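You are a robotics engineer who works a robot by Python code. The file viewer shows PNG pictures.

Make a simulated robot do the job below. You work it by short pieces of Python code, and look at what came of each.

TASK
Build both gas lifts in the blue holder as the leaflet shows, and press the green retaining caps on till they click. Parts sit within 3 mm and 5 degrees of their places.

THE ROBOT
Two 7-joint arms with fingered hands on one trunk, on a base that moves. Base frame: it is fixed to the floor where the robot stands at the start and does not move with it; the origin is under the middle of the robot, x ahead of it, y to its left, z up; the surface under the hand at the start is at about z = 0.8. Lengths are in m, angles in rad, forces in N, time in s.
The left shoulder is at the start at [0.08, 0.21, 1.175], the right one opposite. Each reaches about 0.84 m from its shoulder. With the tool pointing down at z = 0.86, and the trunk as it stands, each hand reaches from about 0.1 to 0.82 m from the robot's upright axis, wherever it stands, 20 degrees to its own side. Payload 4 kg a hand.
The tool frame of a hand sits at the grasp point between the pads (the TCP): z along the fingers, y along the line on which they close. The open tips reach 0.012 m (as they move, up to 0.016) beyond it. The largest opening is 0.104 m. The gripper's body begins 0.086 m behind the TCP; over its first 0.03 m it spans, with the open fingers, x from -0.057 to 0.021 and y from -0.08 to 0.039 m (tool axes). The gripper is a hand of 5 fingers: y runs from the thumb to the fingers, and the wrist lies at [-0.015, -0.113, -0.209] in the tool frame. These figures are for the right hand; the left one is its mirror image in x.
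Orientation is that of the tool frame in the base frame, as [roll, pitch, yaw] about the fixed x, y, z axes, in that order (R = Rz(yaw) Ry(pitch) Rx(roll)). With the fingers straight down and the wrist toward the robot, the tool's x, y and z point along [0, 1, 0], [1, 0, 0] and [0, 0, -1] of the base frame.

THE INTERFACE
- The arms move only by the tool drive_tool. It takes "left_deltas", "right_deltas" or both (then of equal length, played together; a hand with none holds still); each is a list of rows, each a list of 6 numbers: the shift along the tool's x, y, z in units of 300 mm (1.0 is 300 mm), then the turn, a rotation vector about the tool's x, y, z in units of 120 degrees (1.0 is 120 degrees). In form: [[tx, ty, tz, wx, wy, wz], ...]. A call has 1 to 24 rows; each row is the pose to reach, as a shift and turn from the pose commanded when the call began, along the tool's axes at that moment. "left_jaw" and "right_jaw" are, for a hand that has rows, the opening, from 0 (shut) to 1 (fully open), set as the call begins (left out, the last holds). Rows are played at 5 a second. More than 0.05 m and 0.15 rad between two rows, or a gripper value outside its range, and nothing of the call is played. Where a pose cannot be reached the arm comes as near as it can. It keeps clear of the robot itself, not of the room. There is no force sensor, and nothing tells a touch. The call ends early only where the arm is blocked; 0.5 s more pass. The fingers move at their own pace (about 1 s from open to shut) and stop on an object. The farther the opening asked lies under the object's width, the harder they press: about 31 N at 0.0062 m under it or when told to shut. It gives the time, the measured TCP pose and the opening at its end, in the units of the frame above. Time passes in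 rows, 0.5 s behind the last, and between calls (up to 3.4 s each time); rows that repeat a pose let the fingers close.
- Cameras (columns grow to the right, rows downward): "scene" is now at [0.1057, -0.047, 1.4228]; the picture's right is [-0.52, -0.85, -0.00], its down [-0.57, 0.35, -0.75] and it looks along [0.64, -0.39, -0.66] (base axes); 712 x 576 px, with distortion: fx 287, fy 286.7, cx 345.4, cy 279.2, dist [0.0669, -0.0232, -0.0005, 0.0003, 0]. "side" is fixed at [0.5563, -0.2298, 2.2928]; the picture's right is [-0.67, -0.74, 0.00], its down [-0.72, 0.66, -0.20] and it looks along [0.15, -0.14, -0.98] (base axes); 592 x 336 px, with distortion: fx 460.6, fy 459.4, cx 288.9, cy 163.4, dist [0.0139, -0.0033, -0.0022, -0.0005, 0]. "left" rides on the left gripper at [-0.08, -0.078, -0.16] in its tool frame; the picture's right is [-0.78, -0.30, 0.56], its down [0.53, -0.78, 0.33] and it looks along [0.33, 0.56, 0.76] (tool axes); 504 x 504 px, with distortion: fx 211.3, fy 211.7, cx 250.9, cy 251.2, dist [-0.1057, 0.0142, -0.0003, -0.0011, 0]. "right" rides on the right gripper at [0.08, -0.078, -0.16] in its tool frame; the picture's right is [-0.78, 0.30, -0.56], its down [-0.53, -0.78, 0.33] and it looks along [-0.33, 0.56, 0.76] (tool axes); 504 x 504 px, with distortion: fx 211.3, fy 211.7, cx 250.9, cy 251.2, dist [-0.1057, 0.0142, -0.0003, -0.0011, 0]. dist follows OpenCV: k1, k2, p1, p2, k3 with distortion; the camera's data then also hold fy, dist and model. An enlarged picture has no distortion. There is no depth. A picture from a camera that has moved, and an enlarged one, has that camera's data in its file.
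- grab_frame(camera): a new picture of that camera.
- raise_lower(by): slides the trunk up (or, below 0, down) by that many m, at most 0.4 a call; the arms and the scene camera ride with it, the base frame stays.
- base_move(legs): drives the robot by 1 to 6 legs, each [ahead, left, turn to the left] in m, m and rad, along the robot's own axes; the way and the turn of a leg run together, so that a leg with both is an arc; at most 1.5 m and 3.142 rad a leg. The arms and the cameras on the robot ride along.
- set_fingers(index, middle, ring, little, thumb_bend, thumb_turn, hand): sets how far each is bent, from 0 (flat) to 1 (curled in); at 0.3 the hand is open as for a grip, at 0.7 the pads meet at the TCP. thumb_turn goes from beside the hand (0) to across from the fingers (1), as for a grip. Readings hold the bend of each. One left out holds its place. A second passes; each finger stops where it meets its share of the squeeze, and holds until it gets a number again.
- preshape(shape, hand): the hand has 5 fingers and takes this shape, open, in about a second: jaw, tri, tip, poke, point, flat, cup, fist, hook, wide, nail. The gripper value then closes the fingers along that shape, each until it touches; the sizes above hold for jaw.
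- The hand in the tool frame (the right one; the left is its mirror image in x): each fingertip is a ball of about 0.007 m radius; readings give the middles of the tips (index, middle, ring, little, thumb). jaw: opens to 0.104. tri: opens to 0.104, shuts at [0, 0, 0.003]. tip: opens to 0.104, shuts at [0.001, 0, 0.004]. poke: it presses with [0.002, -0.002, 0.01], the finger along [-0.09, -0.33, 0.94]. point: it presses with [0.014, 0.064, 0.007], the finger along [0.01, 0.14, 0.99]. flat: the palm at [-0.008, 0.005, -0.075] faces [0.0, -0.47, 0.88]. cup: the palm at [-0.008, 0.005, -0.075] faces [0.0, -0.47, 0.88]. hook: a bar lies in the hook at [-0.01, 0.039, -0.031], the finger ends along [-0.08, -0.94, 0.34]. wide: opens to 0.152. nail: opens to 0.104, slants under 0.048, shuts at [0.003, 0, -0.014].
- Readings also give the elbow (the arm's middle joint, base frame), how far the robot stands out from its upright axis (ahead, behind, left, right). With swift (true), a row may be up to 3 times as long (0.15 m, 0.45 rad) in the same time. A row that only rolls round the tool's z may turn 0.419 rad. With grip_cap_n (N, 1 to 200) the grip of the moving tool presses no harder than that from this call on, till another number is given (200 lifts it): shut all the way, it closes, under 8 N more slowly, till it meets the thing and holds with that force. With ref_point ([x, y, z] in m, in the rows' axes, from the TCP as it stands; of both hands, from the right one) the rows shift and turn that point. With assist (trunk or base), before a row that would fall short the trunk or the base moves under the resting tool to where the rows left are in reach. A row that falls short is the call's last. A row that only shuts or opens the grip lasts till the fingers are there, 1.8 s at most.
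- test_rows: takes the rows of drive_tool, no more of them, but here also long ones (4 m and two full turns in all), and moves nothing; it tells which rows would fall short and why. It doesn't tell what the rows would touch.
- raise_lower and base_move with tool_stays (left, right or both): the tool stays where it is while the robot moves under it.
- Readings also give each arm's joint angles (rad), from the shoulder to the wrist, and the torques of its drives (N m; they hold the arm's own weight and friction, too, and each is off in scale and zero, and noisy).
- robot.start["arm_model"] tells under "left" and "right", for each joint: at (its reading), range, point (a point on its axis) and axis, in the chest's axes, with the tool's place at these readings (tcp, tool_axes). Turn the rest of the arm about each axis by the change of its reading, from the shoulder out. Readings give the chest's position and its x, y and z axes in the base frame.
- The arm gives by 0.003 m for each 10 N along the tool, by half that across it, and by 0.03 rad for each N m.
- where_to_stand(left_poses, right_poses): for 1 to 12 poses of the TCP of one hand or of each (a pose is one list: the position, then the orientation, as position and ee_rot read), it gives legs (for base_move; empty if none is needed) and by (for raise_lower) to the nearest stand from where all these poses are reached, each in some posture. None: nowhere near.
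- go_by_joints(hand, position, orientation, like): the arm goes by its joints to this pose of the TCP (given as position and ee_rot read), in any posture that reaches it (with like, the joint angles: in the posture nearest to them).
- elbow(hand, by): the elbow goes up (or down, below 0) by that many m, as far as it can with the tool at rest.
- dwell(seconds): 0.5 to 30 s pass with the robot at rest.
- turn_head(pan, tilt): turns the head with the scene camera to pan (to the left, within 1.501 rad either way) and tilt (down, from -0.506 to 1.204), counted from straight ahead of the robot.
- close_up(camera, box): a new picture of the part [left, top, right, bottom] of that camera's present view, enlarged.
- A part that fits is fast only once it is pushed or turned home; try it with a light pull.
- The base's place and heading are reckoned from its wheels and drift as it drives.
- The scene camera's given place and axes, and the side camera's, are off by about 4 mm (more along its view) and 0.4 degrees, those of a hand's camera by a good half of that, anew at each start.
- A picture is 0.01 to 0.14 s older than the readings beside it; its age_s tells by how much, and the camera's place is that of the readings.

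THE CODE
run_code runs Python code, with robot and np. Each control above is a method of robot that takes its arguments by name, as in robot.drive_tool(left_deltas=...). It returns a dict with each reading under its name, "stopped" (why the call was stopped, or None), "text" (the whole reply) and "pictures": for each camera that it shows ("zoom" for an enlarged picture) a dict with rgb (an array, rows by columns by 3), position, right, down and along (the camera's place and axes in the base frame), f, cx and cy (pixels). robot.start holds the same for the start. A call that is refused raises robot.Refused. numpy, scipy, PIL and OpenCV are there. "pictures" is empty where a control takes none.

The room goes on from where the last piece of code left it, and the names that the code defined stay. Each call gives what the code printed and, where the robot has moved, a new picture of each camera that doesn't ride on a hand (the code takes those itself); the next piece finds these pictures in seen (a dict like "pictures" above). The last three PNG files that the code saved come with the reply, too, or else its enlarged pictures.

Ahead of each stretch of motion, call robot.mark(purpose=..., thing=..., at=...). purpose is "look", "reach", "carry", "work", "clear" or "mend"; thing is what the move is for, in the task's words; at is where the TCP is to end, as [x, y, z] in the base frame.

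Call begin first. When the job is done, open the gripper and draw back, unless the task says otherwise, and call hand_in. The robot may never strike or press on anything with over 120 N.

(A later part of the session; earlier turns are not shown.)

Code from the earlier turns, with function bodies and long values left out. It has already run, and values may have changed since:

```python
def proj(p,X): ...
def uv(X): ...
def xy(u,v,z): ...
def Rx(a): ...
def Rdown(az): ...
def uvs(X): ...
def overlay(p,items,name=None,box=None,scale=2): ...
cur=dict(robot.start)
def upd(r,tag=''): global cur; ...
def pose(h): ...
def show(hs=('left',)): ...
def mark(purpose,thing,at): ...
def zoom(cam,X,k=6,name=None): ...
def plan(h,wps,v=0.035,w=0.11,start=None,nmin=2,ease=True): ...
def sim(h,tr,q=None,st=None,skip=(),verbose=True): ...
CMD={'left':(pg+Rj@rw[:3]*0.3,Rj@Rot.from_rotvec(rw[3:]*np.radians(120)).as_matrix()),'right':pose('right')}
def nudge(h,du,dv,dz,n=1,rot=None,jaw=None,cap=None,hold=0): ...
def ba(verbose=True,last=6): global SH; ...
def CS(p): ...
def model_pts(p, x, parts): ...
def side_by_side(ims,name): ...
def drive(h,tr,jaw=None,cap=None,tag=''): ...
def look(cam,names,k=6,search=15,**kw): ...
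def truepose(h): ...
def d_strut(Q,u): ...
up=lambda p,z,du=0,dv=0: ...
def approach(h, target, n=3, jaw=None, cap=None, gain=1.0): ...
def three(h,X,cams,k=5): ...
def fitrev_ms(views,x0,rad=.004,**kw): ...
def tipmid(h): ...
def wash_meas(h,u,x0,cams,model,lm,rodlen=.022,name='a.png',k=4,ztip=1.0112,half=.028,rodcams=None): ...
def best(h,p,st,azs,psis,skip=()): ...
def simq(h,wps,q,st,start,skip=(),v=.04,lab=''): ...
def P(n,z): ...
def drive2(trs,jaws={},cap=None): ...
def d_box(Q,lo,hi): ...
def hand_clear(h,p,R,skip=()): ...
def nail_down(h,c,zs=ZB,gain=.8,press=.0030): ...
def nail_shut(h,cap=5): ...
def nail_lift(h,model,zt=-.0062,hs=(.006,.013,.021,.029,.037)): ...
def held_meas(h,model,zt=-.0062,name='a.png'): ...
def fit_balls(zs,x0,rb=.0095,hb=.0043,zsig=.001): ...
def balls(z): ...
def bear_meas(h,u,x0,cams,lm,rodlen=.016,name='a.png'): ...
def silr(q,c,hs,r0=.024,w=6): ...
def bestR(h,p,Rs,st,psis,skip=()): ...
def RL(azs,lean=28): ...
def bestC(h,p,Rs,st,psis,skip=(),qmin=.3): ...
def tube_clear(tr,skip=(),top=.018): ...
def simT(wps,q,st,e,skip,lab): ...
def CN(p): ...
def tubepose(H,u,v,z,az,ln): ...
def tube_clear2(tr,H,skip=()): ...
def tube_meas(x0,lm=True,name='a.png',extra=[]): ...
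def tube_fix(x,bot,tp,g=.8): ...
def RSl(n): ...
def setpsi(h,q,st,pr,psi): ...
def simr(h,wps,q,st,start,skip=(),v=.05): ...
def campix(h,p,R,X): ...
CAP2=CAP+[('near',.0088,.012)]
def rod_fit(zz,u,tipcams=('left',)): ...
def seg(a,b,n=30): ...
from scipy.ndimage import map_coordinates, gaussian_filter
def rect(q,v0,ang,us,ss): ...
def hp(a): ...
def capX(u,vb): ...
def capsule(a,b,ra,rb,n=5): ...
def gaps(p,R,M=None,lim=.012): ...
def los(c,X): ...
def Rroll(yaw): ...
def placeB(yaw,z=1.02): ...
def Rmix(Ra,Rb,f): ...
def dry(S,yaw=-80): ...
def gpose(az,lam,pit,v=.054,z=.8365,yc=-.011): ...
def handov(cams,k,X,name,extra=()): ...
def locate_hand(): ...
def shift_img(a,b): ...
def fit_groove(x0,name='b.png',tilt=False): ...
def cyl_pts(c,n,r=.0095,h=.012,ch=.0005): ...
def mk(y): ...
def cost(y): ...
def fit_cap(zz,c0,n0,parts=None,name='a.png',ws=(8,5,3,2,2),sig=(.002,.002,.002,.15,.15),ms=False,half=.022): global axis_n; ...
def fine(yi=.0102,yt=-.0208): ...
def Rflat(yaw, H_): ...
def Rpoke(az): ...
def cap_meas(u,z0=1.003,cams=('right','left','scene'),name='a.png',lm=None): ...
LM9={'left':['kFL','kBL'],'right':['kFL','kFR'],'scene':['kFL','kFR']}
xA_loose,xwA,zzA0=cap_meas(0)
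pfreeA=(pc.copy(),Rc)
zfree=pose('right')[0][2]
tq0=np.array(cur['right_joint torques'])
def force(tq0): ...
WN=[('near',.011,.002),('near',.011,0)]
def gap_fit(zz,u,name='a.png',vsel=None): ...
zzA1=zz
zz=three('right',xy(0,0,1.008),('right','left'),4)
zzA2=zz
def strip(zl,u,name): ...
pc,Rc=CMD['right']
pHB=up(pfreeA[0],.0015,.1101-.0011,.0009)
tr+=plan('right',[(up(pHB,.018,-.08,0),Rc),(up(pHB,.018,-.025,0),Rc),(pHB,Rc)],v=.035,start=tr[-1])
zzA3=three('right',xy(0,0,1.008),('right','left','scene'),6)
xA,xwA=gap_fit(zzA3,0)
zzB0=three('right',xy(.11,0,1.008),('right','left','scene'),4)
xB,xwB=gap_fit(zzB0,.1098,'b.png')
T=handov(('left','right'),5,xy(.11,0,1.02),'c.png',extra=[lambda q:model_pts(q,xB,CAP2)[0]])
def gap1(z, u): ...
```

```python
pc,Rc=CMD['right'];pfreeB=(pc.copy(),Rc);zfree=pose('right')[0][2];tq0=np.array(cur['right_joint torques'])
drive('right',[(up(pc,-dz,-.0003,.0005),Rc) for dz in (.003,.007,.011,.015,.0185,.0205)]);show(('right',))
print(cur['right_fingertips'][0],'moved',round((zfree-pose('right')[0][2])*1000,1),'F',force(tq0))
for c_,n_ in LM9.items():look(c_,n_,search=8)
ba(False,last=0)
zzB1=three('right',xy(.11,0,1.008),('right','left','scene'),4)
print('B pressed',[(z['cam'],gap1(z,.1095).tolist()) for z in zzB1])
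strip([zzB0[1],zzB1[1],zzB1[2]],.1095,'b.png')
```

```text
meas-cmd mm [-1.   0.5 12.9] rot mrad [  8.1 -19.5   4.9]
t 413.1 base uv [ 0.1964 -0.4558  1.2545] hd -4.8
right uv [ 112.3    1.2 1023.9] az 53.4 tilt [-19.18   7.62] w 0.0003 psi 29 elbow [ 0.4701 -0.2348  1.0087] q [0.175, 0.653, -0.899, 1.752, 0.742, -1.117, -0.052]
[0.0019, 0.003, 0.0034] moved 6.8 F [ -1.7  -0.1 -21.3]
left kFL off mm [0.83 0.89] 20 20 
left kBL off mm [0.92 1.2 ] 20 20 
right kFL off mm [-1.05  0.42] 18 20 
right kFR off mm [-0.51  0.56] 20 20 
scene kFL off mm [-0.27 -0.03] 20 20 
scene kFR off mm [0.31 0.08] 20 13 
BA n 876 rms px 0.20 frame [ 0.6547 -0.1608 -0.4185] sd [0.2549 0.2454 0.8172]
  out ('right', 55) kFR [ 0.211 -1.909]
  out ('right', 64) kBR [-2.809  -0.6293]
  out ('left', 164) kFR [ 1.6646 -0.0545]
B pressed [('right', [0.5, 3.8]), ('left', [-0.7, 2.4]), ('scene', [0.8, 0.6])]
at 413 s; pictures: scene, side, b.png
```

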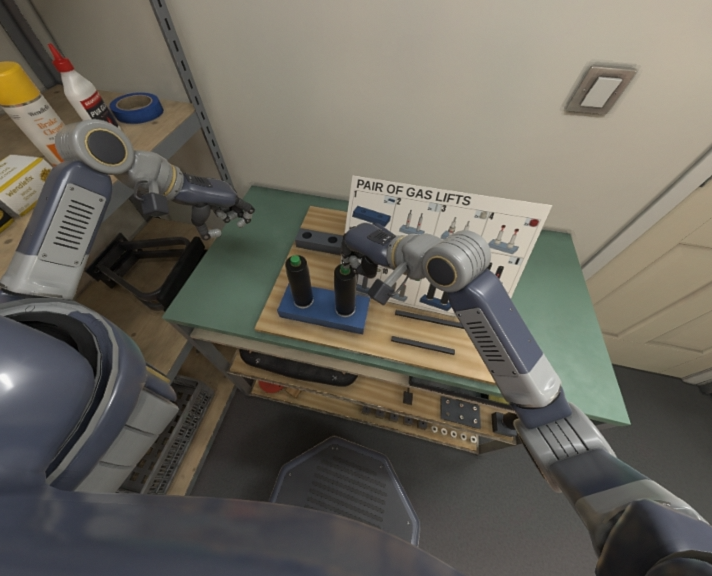

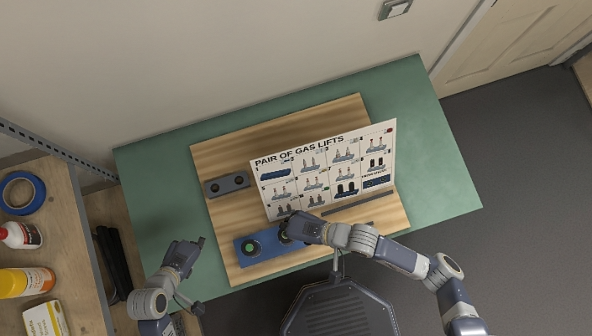

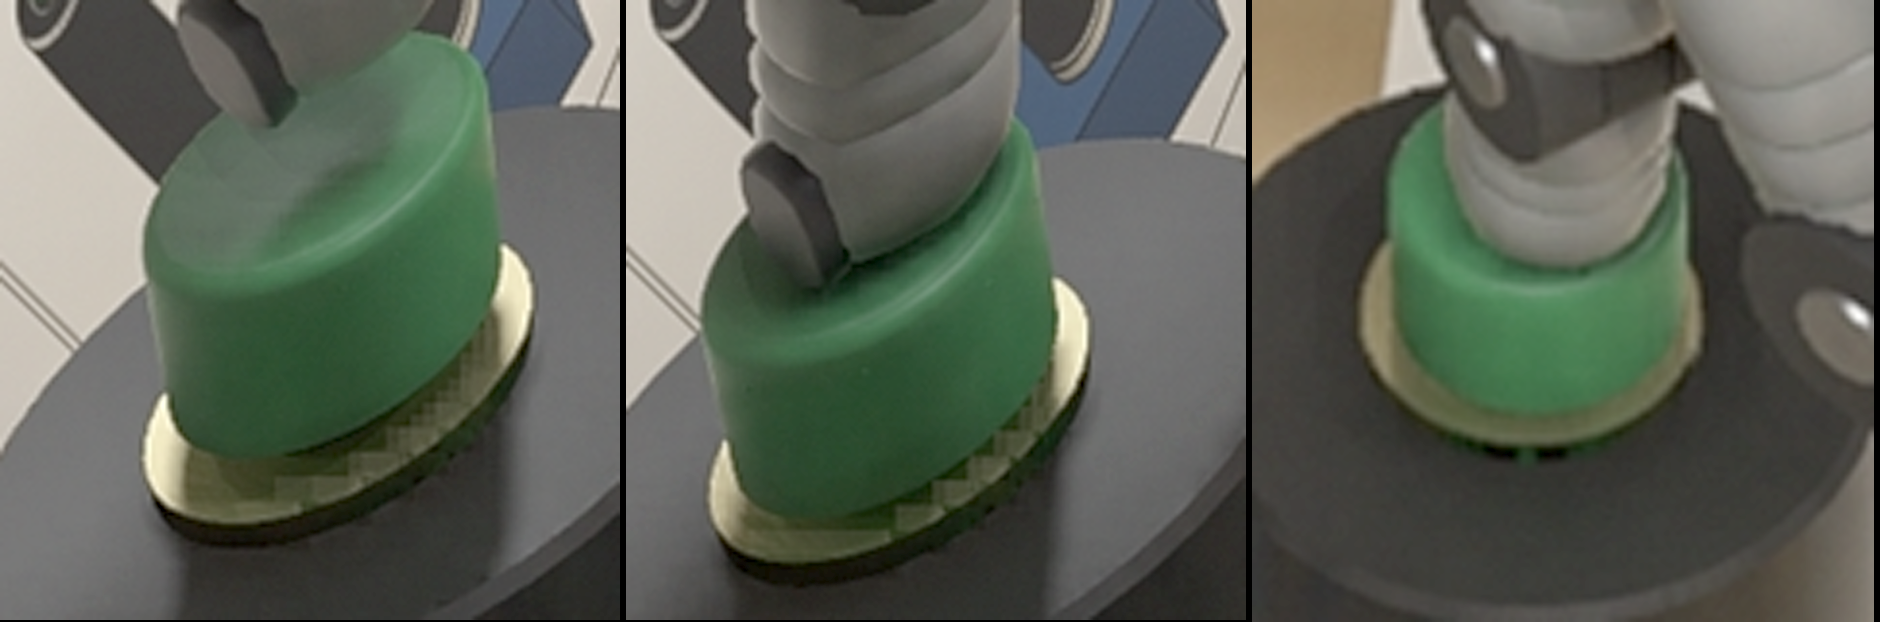

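```python
pc,Rc=CMD['right'];RT_=Rdown(55)@Rx(-np.radians(3));mid=np.array([.0003,-.0003,.0036])
pHo=xy(.1096,-.0003,1.048)
tr=[(up(pc,.010),Rc),(up(pc,.022),Rc)];tr+=plan('right',[(pHo,RT_)],v=.03,start=tr[-1]);sim('right',tr,skip=('B',))
mark('reach','first green retaining cap',xy(.1096,0,1.015))
drive('right',tr);upd(robot.preshape(shape='tip',hand='right'));print(cur['right_fingertips']);show(('right',))
for c_,n_ in LM9.items():look(c_,n_,search=8)
ba(False,last=0)
zzB2=three('right',xy(.11,0,1.008),('right','left','scene'),5);xB,xwB=gap_fit(zzB2,.1096)
print('B released',[(z['cam'],gap1(z,.1095).tolist()) for z in zzB2])
strip([zzB0[1],zzB1[1],zzB2[1]],.1095,'b.png')
p,R=truepose('right');print('true',np.round(uv(p)*1000,1))
```

```text
rows 7 err 0.0000 lim 0.55 psi 40 q [-0.01  0.98 -0.89  1.61  0.78 -1.46  0.13] {'A': 0.068}
  meas-cmd mm [-1.3 -1.1  2.1] rot mrad [-2.6  6.3  3.8]
[[0.0011, 0.0578, 0.0032], [-0.0088, -0.0032, -0.047], [-0.0248, -0.007, -0.0541], [-0.037, -0.0093, -0.0618], [-0.0005, -0.0573, 0.0021]]
t 415.9 base uv [ 0.1963 -0.4558  1.2522] hd -4.8
right uv [ 108.4   -1.3 1049.8] az 55.2 tilt [-2.18  1.44] w 0.0986 psi 41 elbow [ 0.4444 -0.1535  1.0802] q [-0.01, 0.993, -0.895, 1.616, 0.792, -1.463, 0.134]
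left kFL off mm [ 0.81 -0.29] 20 20 
left kBL off mm [ 0.84 -0.01] 20 20 
right kFL off mm [-0.64 -0.27] 17 20 
right kFR off mm [-0.02  0.01] 20 20 
scene kFL off mm [-0.21  0.03] 20 20 
scene kFR off mm [0.17 0.02] 20 14 
BA n 882 rms px 0.20 frame [ 0.6547 -0.1608 -0.4185] sd [0.254  0.244  0.8163]
  out ('right', 55) kFR [ 0.2152 -1.9066]
  out ('right', 64) kBR [-2.8083 -0.624 ]
  out ('left', 164) kFR [ 1.6635 -0.0597]
cap [ 109.53   -0.47 1001.91] inl 151 washer [109.01  -0.34 998.73] gap mm 1.18
B released [('right', [0.7, 1.4]), ('left', [0.9, 1.5]), ('scene', [0.8, 1.8])]
true [ 108.1   -0.6 1050.4]
at 416 s; pictures: scene, side, a.png, b.png
```

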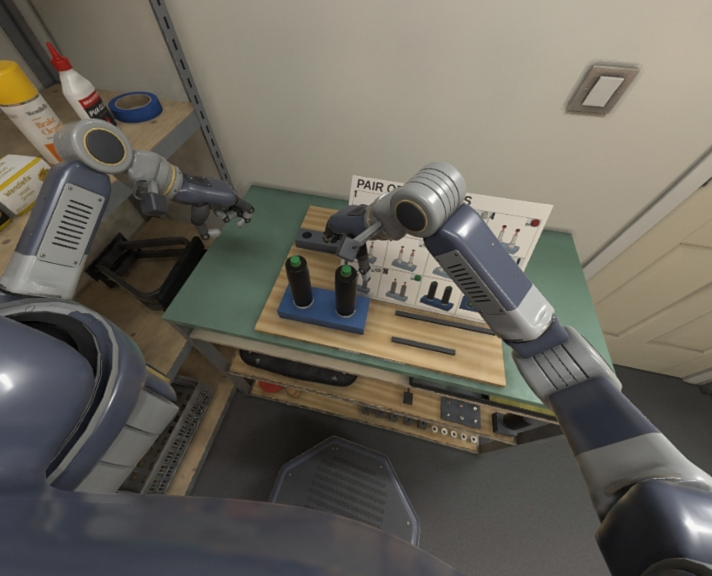

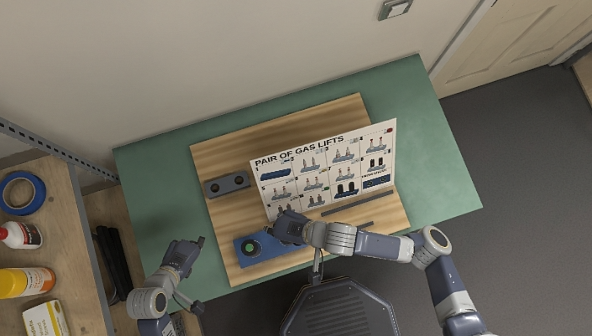

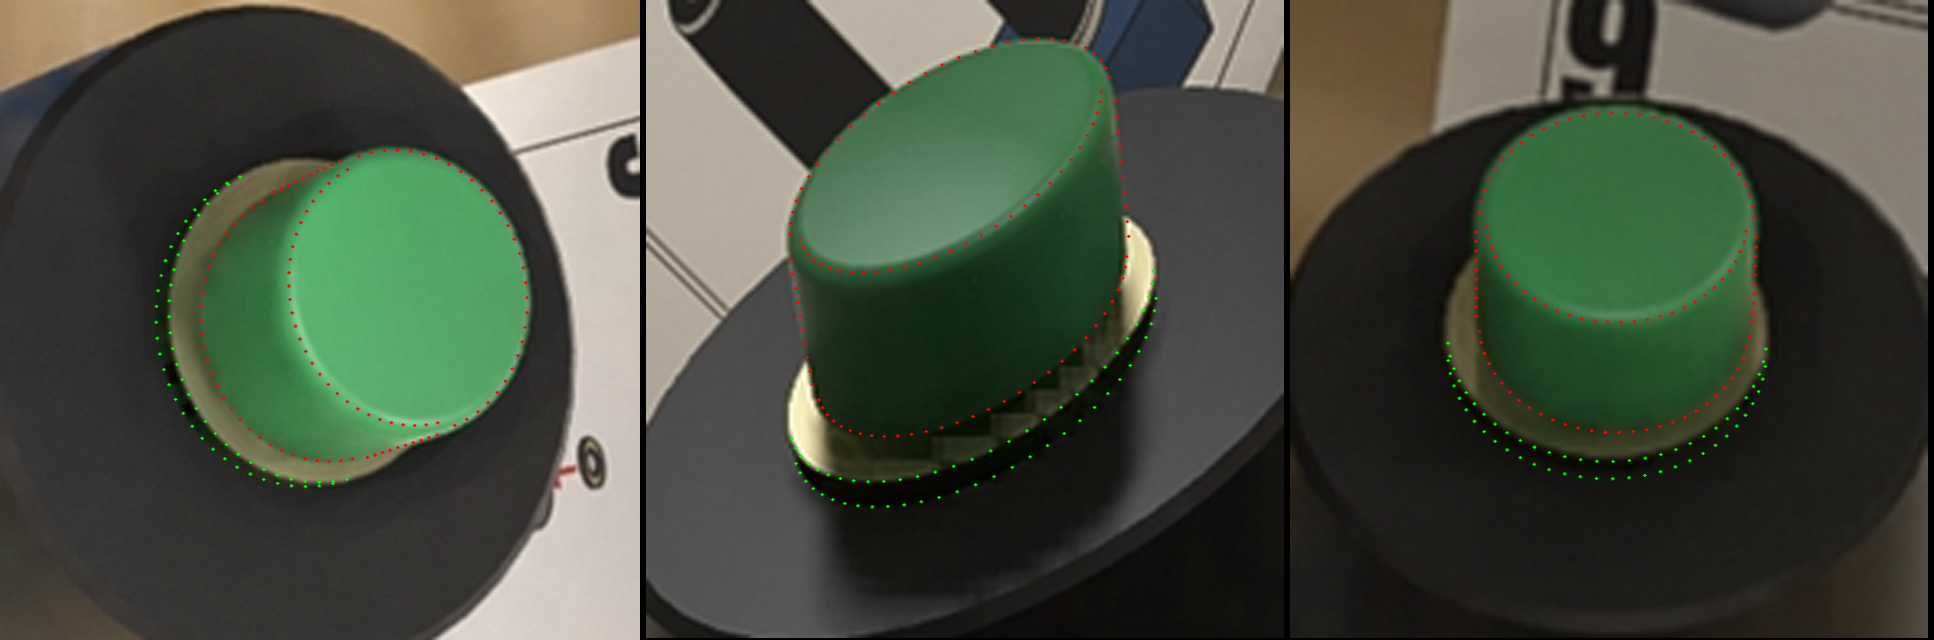

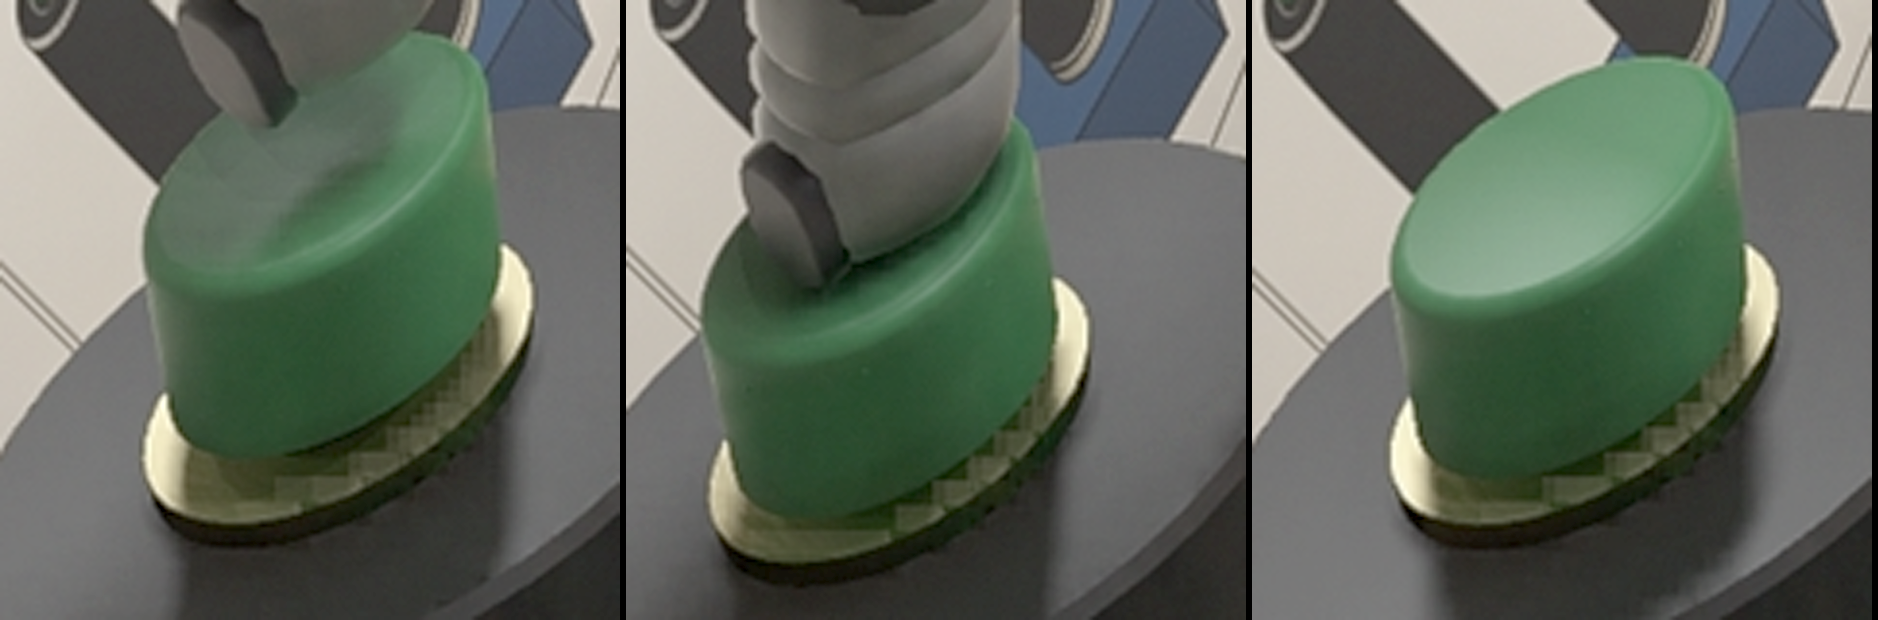

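```python
tg=np.r_[xB[:2],1.0165]-truepose('right')[1]@mid*[1,1,0]
approach('right',tg,n=5,gain=.8,jaw=.032/.104);print(cur['right_fingertips'])
for c_,n_ in LM9.items():look(c_,n_,search=8)
ba(False,last=0)
T=handov(('left','right'),5,xy(.11,0,1.012),'c.png',extra=[lambda q:model_pts(q,xB,CAP2)[0]]);print(np.round(uvs(T[[0,4]])*1000,1),'mid',np.round(uv((T[0]+T[4])/2)*1000,1),'cap',np.round(uv(xB[:3])*1000,1))
```

```text
shift [  1.5   0.4 -33.9]
  meas-cmd mm [-0.  -0.6  0.2] rot mrad [-4.4  5.3  2.8]
t 417.4 base uv [ 0.1963 -0.4558  1.2522] hd -4.8
right uv [ 110.8   -0.6 1014.3] az 55.2 tilt [-2.11  1.54] w 0.0318 psi 39 elbow [ 0.4499 -0.1718  1.0608] q [0.016, 0.904, -0.934, 1.611, 0.74, -1.395, 0.098]
[[0.001, 0.0173, 0.0033], [-0.0089, -0.0045, -0.0484], [-0.0247, -0.007, -0.0559], [-0.0361, -0.008, -0.0623], [-0.0002, -0.0227, 0.0016]]
left kFL off mm [ 0.78 -0.33] 20 20 
left kBL off mm [ 0.78 -0.07] 20 20 
right kFL off mm [ 0.11 -1.05] 17 20 
right kFR off mm [ 0.16 -0.47] 20 20 
scene kFL off mm [-0.26  0.04] 20 20 
scene kFR off mm [0.2  0.05] 20 17 
BA n 888 rms px 0.20 frame [ 0.6547 -0.1608 -0.4185] sd [0.2532 0.2427 0.8156]
  out ('right', 55) kFR [ 0.2214 -1.9095]
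  out ('right', 64) kBR [-2.8046 -0.6151]
  out ('left', 164) kFR [ 1.6593 -0.0652]
[[  95.1    8.9 1012.3]
 [ 128.7  -13.  1012. ]] mid [ 111.9   -2.  1012.1] cap [ 109.5   -0.5 1001.9]
at 418 s; pictures: scene, side, c.png
```

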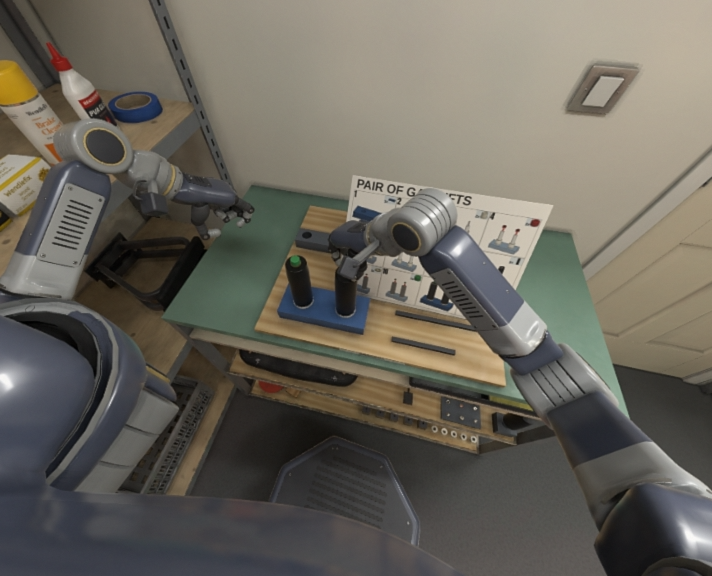

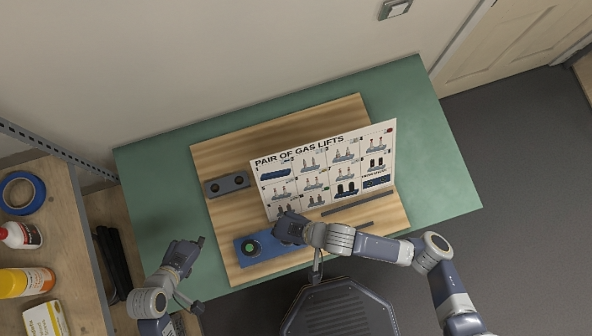

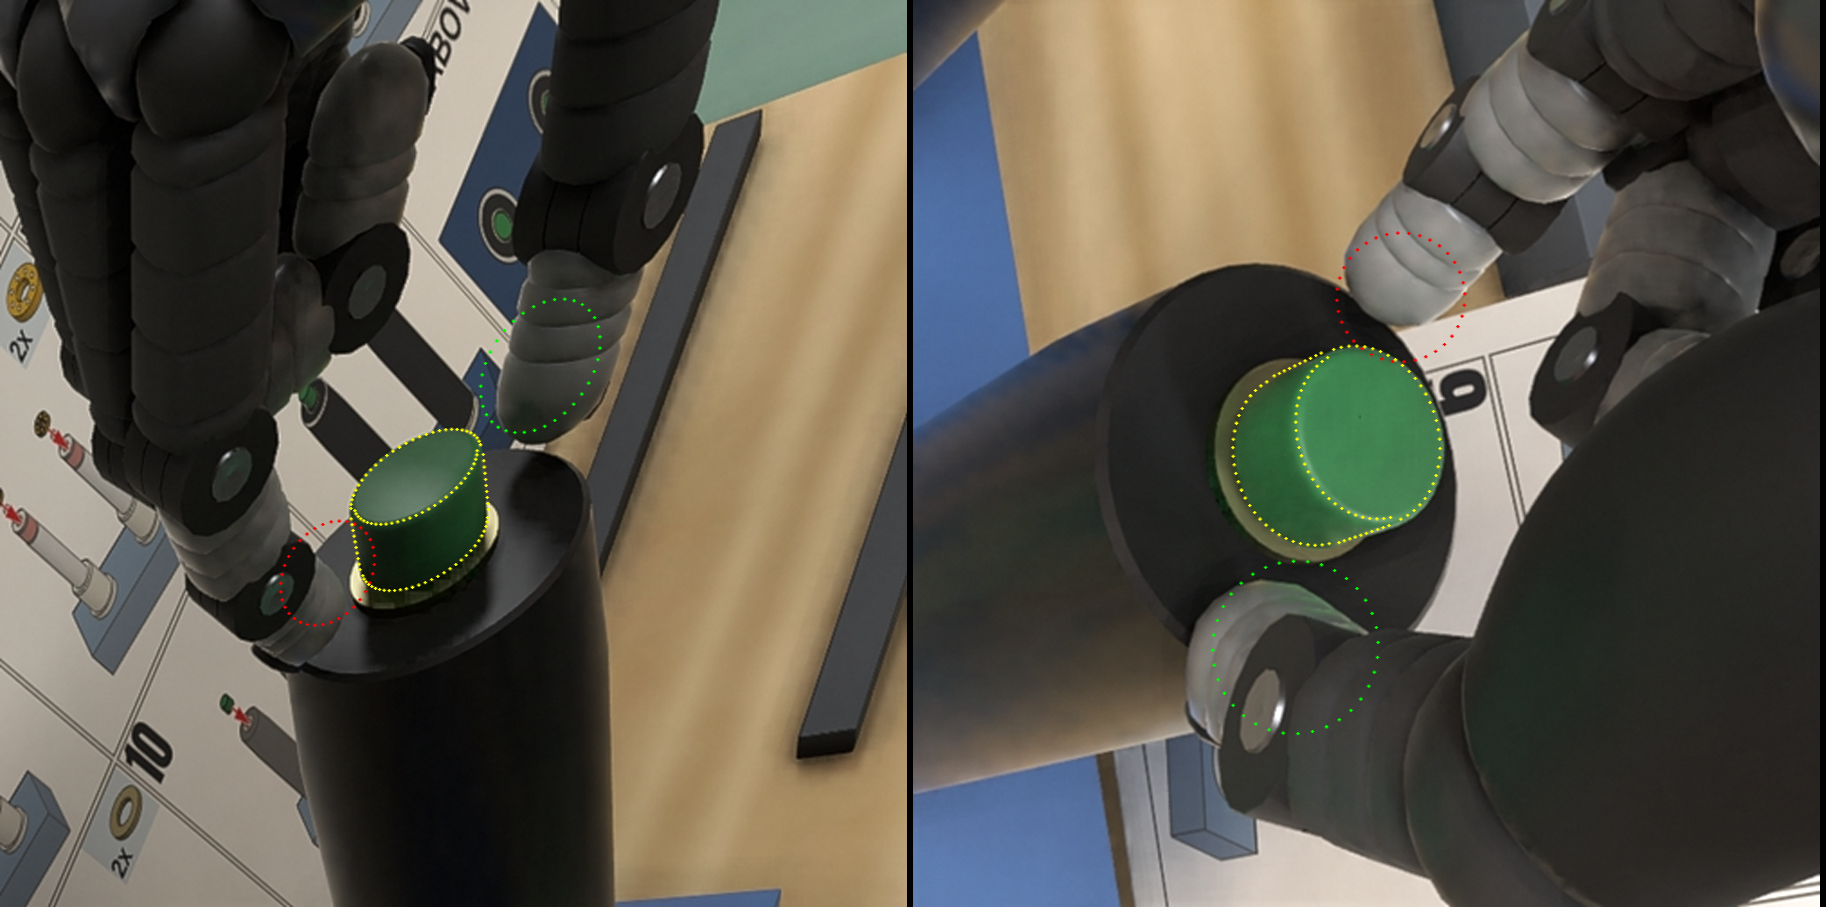

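```python
mark('work','first green retaining cap',pose('right')[0]+[0,0,.005])
nudge('right',0,0,.6,n=1,jaw=0,cap=8,hold=4);print(cur['right_fingertips'][0],cur['right_fingertips'][4])
for c_,n_ in LM9.items():look(c_,n_,search=8)
ba(False,last=0)
zzB3=three('right',xy(.11,0,1.008),('right','left','scene'),4);strip(zzB3,.1095,'a.png')
zfootB=zoom('scene',xy(.11,0,.86),6)
```

```text
meas-cmd mm [-1.  -1.5 -1. ] rot mrad [-4.4  5.3  2.8]
t 419.7 base uv [ 0.1963 -0.4558  1.2522] hd -4.8
right uv [ 109.8   -1.4 1013.7] az 55.2 tilt [-2.11  1.54] w 0.0129 psi 39 elbow [ 0.4522 -0.1707  1.0579] q [0.017, 0.904, -0.934, 1.614, 0.738, -1.396, 0.099]
[0.0004, 0.0124, 0.0041] [-0.0009, -0.0165, 0.0031]
left kFL off mm [0.73 0.04] 16 20 
left kBL off mm [ 0.76 -0.01] 20 20 
right kFL off mm [ 0.06 -0.89] 18 20 
right kFR off mm [ 0.14 -0.38] 20 20 
scene kFL off mm [-0.27  0.09] 20 20 
scene kFR off mm [0.16 0.08] 20 17 
BA n 894 rms px 0.20 frame [ 0.6547 -0.1608 -0.4184] sd [0.2524 0.2415 0.8148]
  out ('right', 55) kFR [ 0.2271 -1.9103]
  out ('right', 64) kBR [-2.8015 -0.6084]
  out ('left', 164) kFR [ 1.6569 -0.0693]
at 420 s; pictures: scene, side, a.png
```

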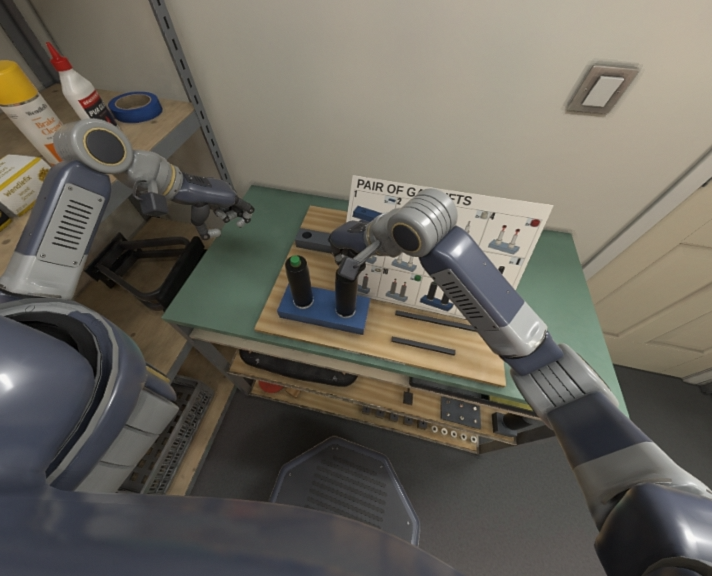

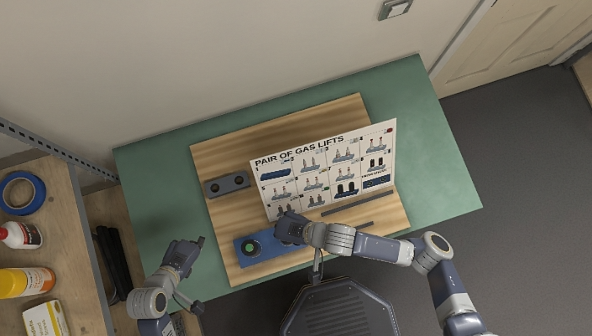

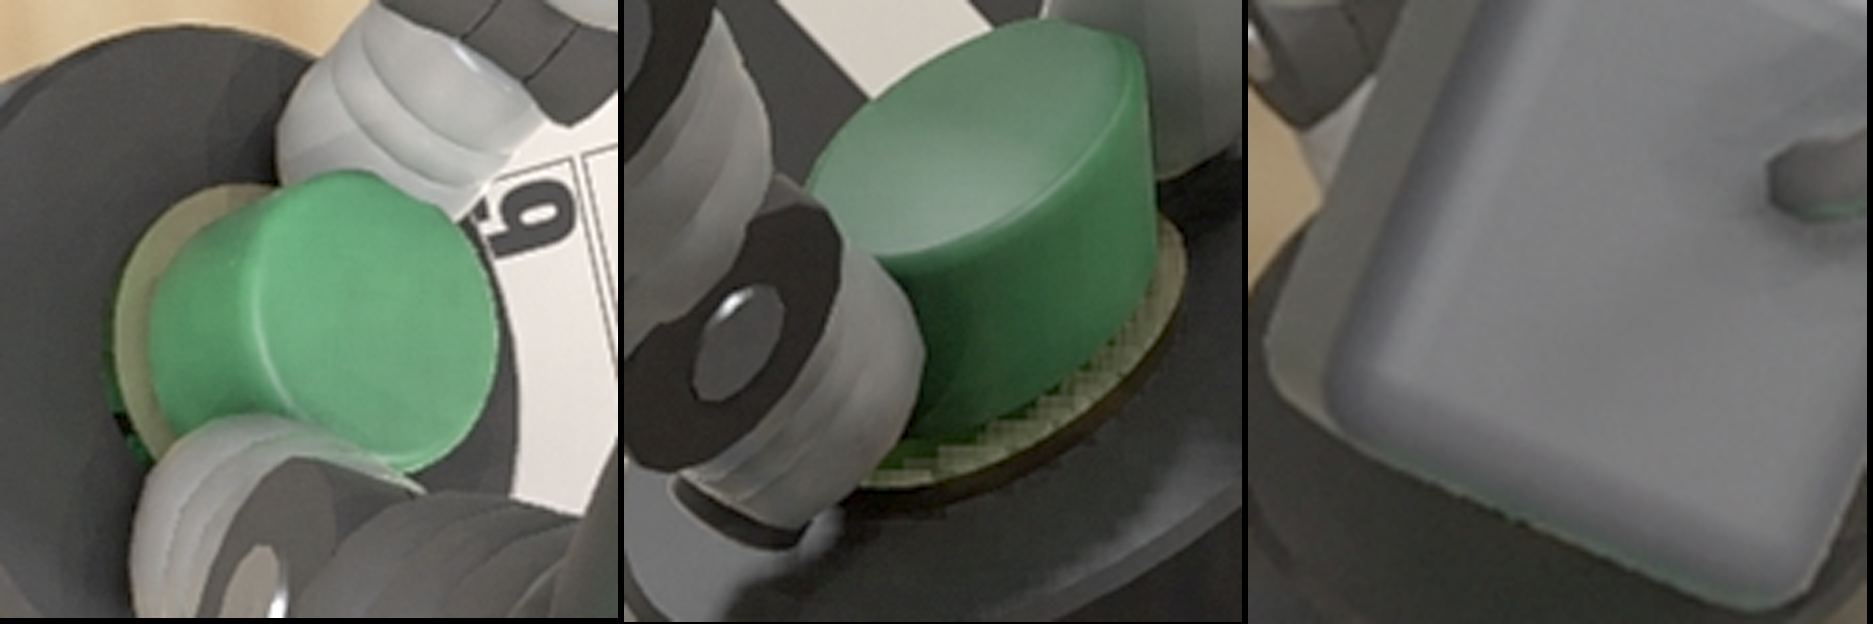

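```python
pgB=CMD['right'];zfree=pose('right')[0][2]
nudge('right',0,0,5,n=2);print(cur['right_fingertips'][0],cur['right_fingertips'][4],'rose',round((pose('right')[0][2]-zfree)*1000,1))
for c_,n_ in LM9.items():look(c_,n_,search=8)
ba(False,last=0)
zzB4=three('right',xy(.11,0,1.008),('right','left','scene'),4);strip([zzB4[0],zzB3[1],zzB4[1]],.1095,'a.png')
side_by_side([zfootB['rgb'],zoom('scene',xy(.11,0,.86),6)['rgb']],'b.png')
```

```text
meas-cmd mm [0.4 0.1 0.6] rot mrad [-0.9  1.5  3.8]
t 420.6 base uv [ 0.1963 -0.4558  1.2523] hd -4.8
right uv [ 111.2    0.2 1020.3] az 55.2 tilt [-2.38  1.65] w 0.0121 psi 39 elbow [ 0.4492 -0.1703  1.0632] q [0.016, 0.915, -0.925, 1.62, 0.745, -1.407, 0.103]
[0.0004, 0.0124, 0.0041] [-0.0009, -0.0165, 0.0031] rose 6.6
left kFL no edges
left kBL off mm [-0.35  2.2 ] 20 20 
right kFL off mm [0.94 0.13] 17 20 
right kFR off mm [0.57 0.2 ] 20 20 
scene kFL off mm [-0.2   0.03] 20 20 
scene kFR off mm [0.2  0.01] 20 17 
BA n 899 rms px 0.20 frame [ 0.6547 -0.1609 -0.4184] sd [0.2517 0.2405 0.8142]
  out ('right', 55) kFR [ 0.2272 -1.9084]
  out ('right', 64) kBR [-2.8024 -0.6091]
  out ('left', 164) kFR [ 1.6568 -0.0713]
at 421 s; pictures: scene, side, a.png, b.png
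```

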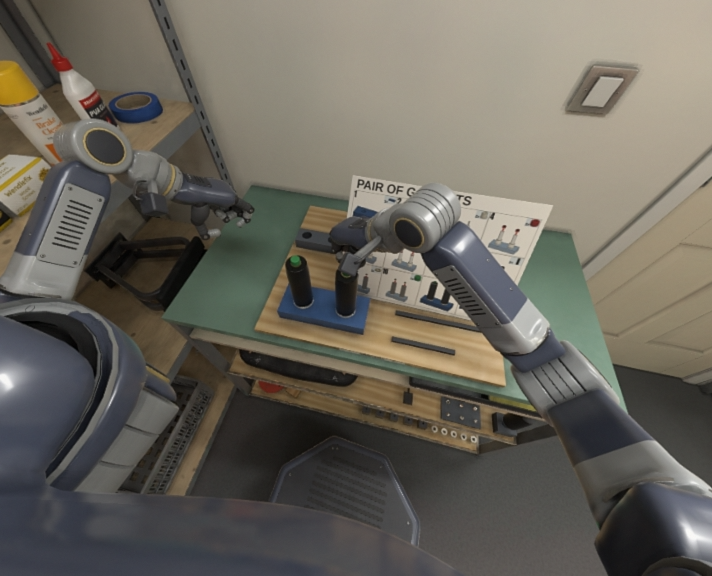

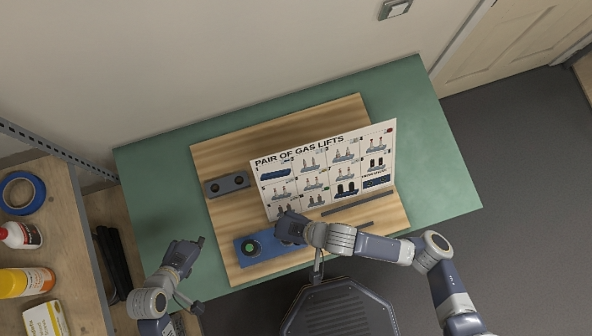

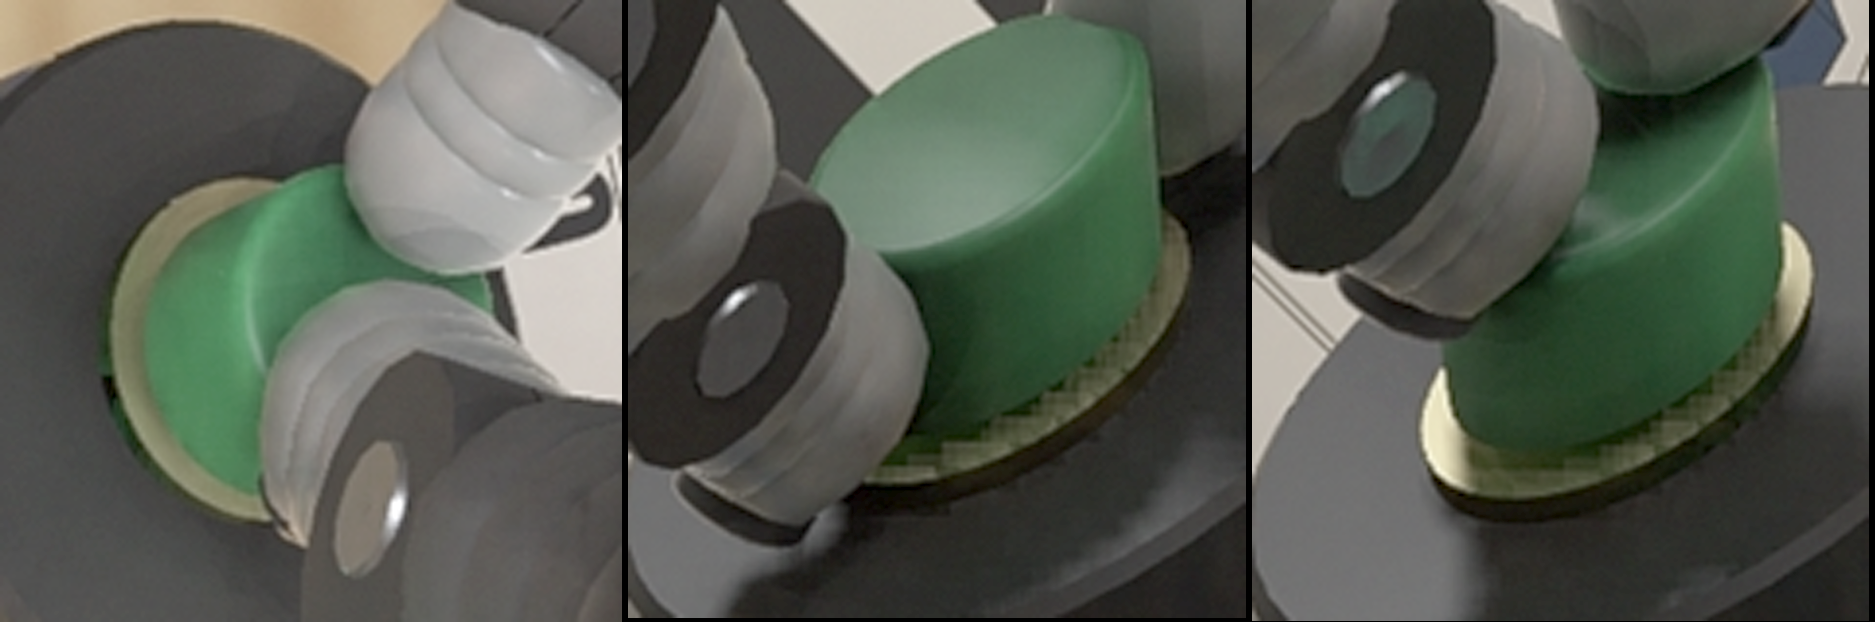

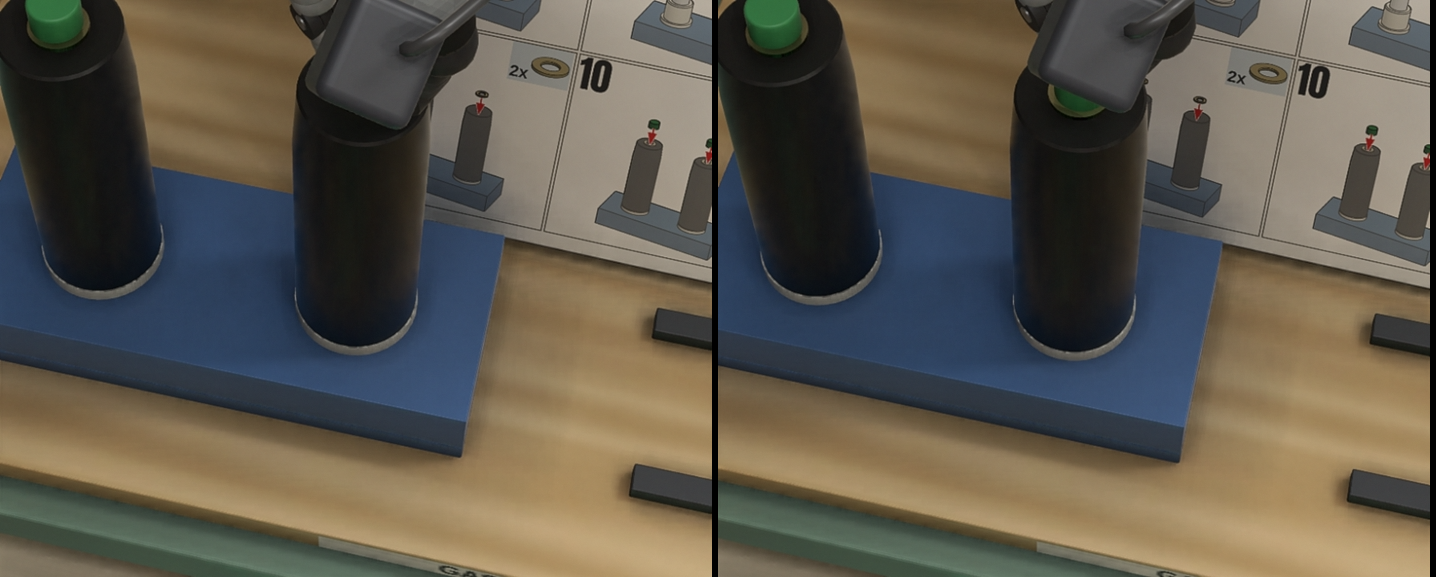

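```python
pc,Rc=CMD['right'];RA=Rdown(52)@Rx(-np.radians(3));pA=up(pgB[0],.0005,-.1099,.0004)
tr=[(up(pc,.008),Rc)];tr+=plan('right',[(up(pA,.032,.088,0),Rc),(up(pA,.032,.02,0),RA),(up(pA,.016),RA),(pA,RA)],v=.03,start=tr[-1]);sim('right',tr,skip=('A','B'))
print([round((p_[2]-1.0145-.015)*1000) for p_,R_ in tr],[round(uv(p_)[0]*1000) for p_,R_ in tr])
mark('reach','second green retaining cap',pA)
drive('right',tr,jaw=.034/.104);show(('right',));print(cur['right_fingertips'])
for c_,n_ in LM9.items():look(c_,n_,search=8)
ba(False,last=0)
T=handov(('left','right'),5,xy(0,0,1.012),'c.png',extra=[lambda q:model_pts(q,xA,CAP2)[0]]);print(np.round(uvs(T[[0,4]])*1000,1),'mid',np.round(uv((T[0]+T[4])/2)*1000,1),'cap',np.round(uv(xA[:3])*1000,1))
```

```text
rows 8 err 0.0000 lim 0.57 psi 44 q [-0.31  1.05 -0.93  1.32  0.64 -1.29  0.31] {}
[-2, 10, 18, 18, 18, 11, -6, -14] [111, 102, 79, 55, 30, 7, 1, 1]
  meas-cmd mm [-1.8 -3.2 -1.5] rot mrad [-5.   5.   2.1]
t 422.8 base uv [ 0.1963 -0.4558  1.2521] hd -4.8
right uv [  -0.9   -2.7 1013.7] az 52.1 tilt [-1.99  1.69] w 0.0347 psi 44 elbow [ 0.371  -0.1466  1.092 ] q [-0.314, 1.044, -0.932, 1.332, 0.634, -1.299, 0.311]
[[0.0003, 0.0246, 0.0039], [-0.0091, -0.0039, -0.0466], [-0.025, -0.0064, -0.0548], [-0.0359, -0.0073, -0.0628], [0.0004, -0.0248, 0.0036]]
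left kFL off mm [-0.24  0.61] 20 20 
left kBL off mm [-0.11  0.81] 20 20 
right kFL off mm [-0.81  1.53] 20 20 
right kFR off mm [-1.12  1.48] 20 20 
scene kFL off mm [-0.33 -0.04] 20 20 
scene kFR off mm [ 0.18 -0.04] 20 19 
BA n 905 rms px 0.20 frame [ 0.6547 -0.1609 -0.4185] sd [0.2508 0.2391 0.8131]
  out ('right', 55) kFR [ 0.2296 -1.9099]
  out ('right', 64) kBR [-2.8034 -0.6087]
  out ('left', 164) kFR [ 1.6567 -0.0715]
[[ -19.6   13.1 1012.5]
 [  19.2  -17.3 1010.5]] mid [  -0.2   -2.1 1011.5] cap [  -0.4   -0.4 1002.3]
at 423 s; pictures: scene, side, c.png
```

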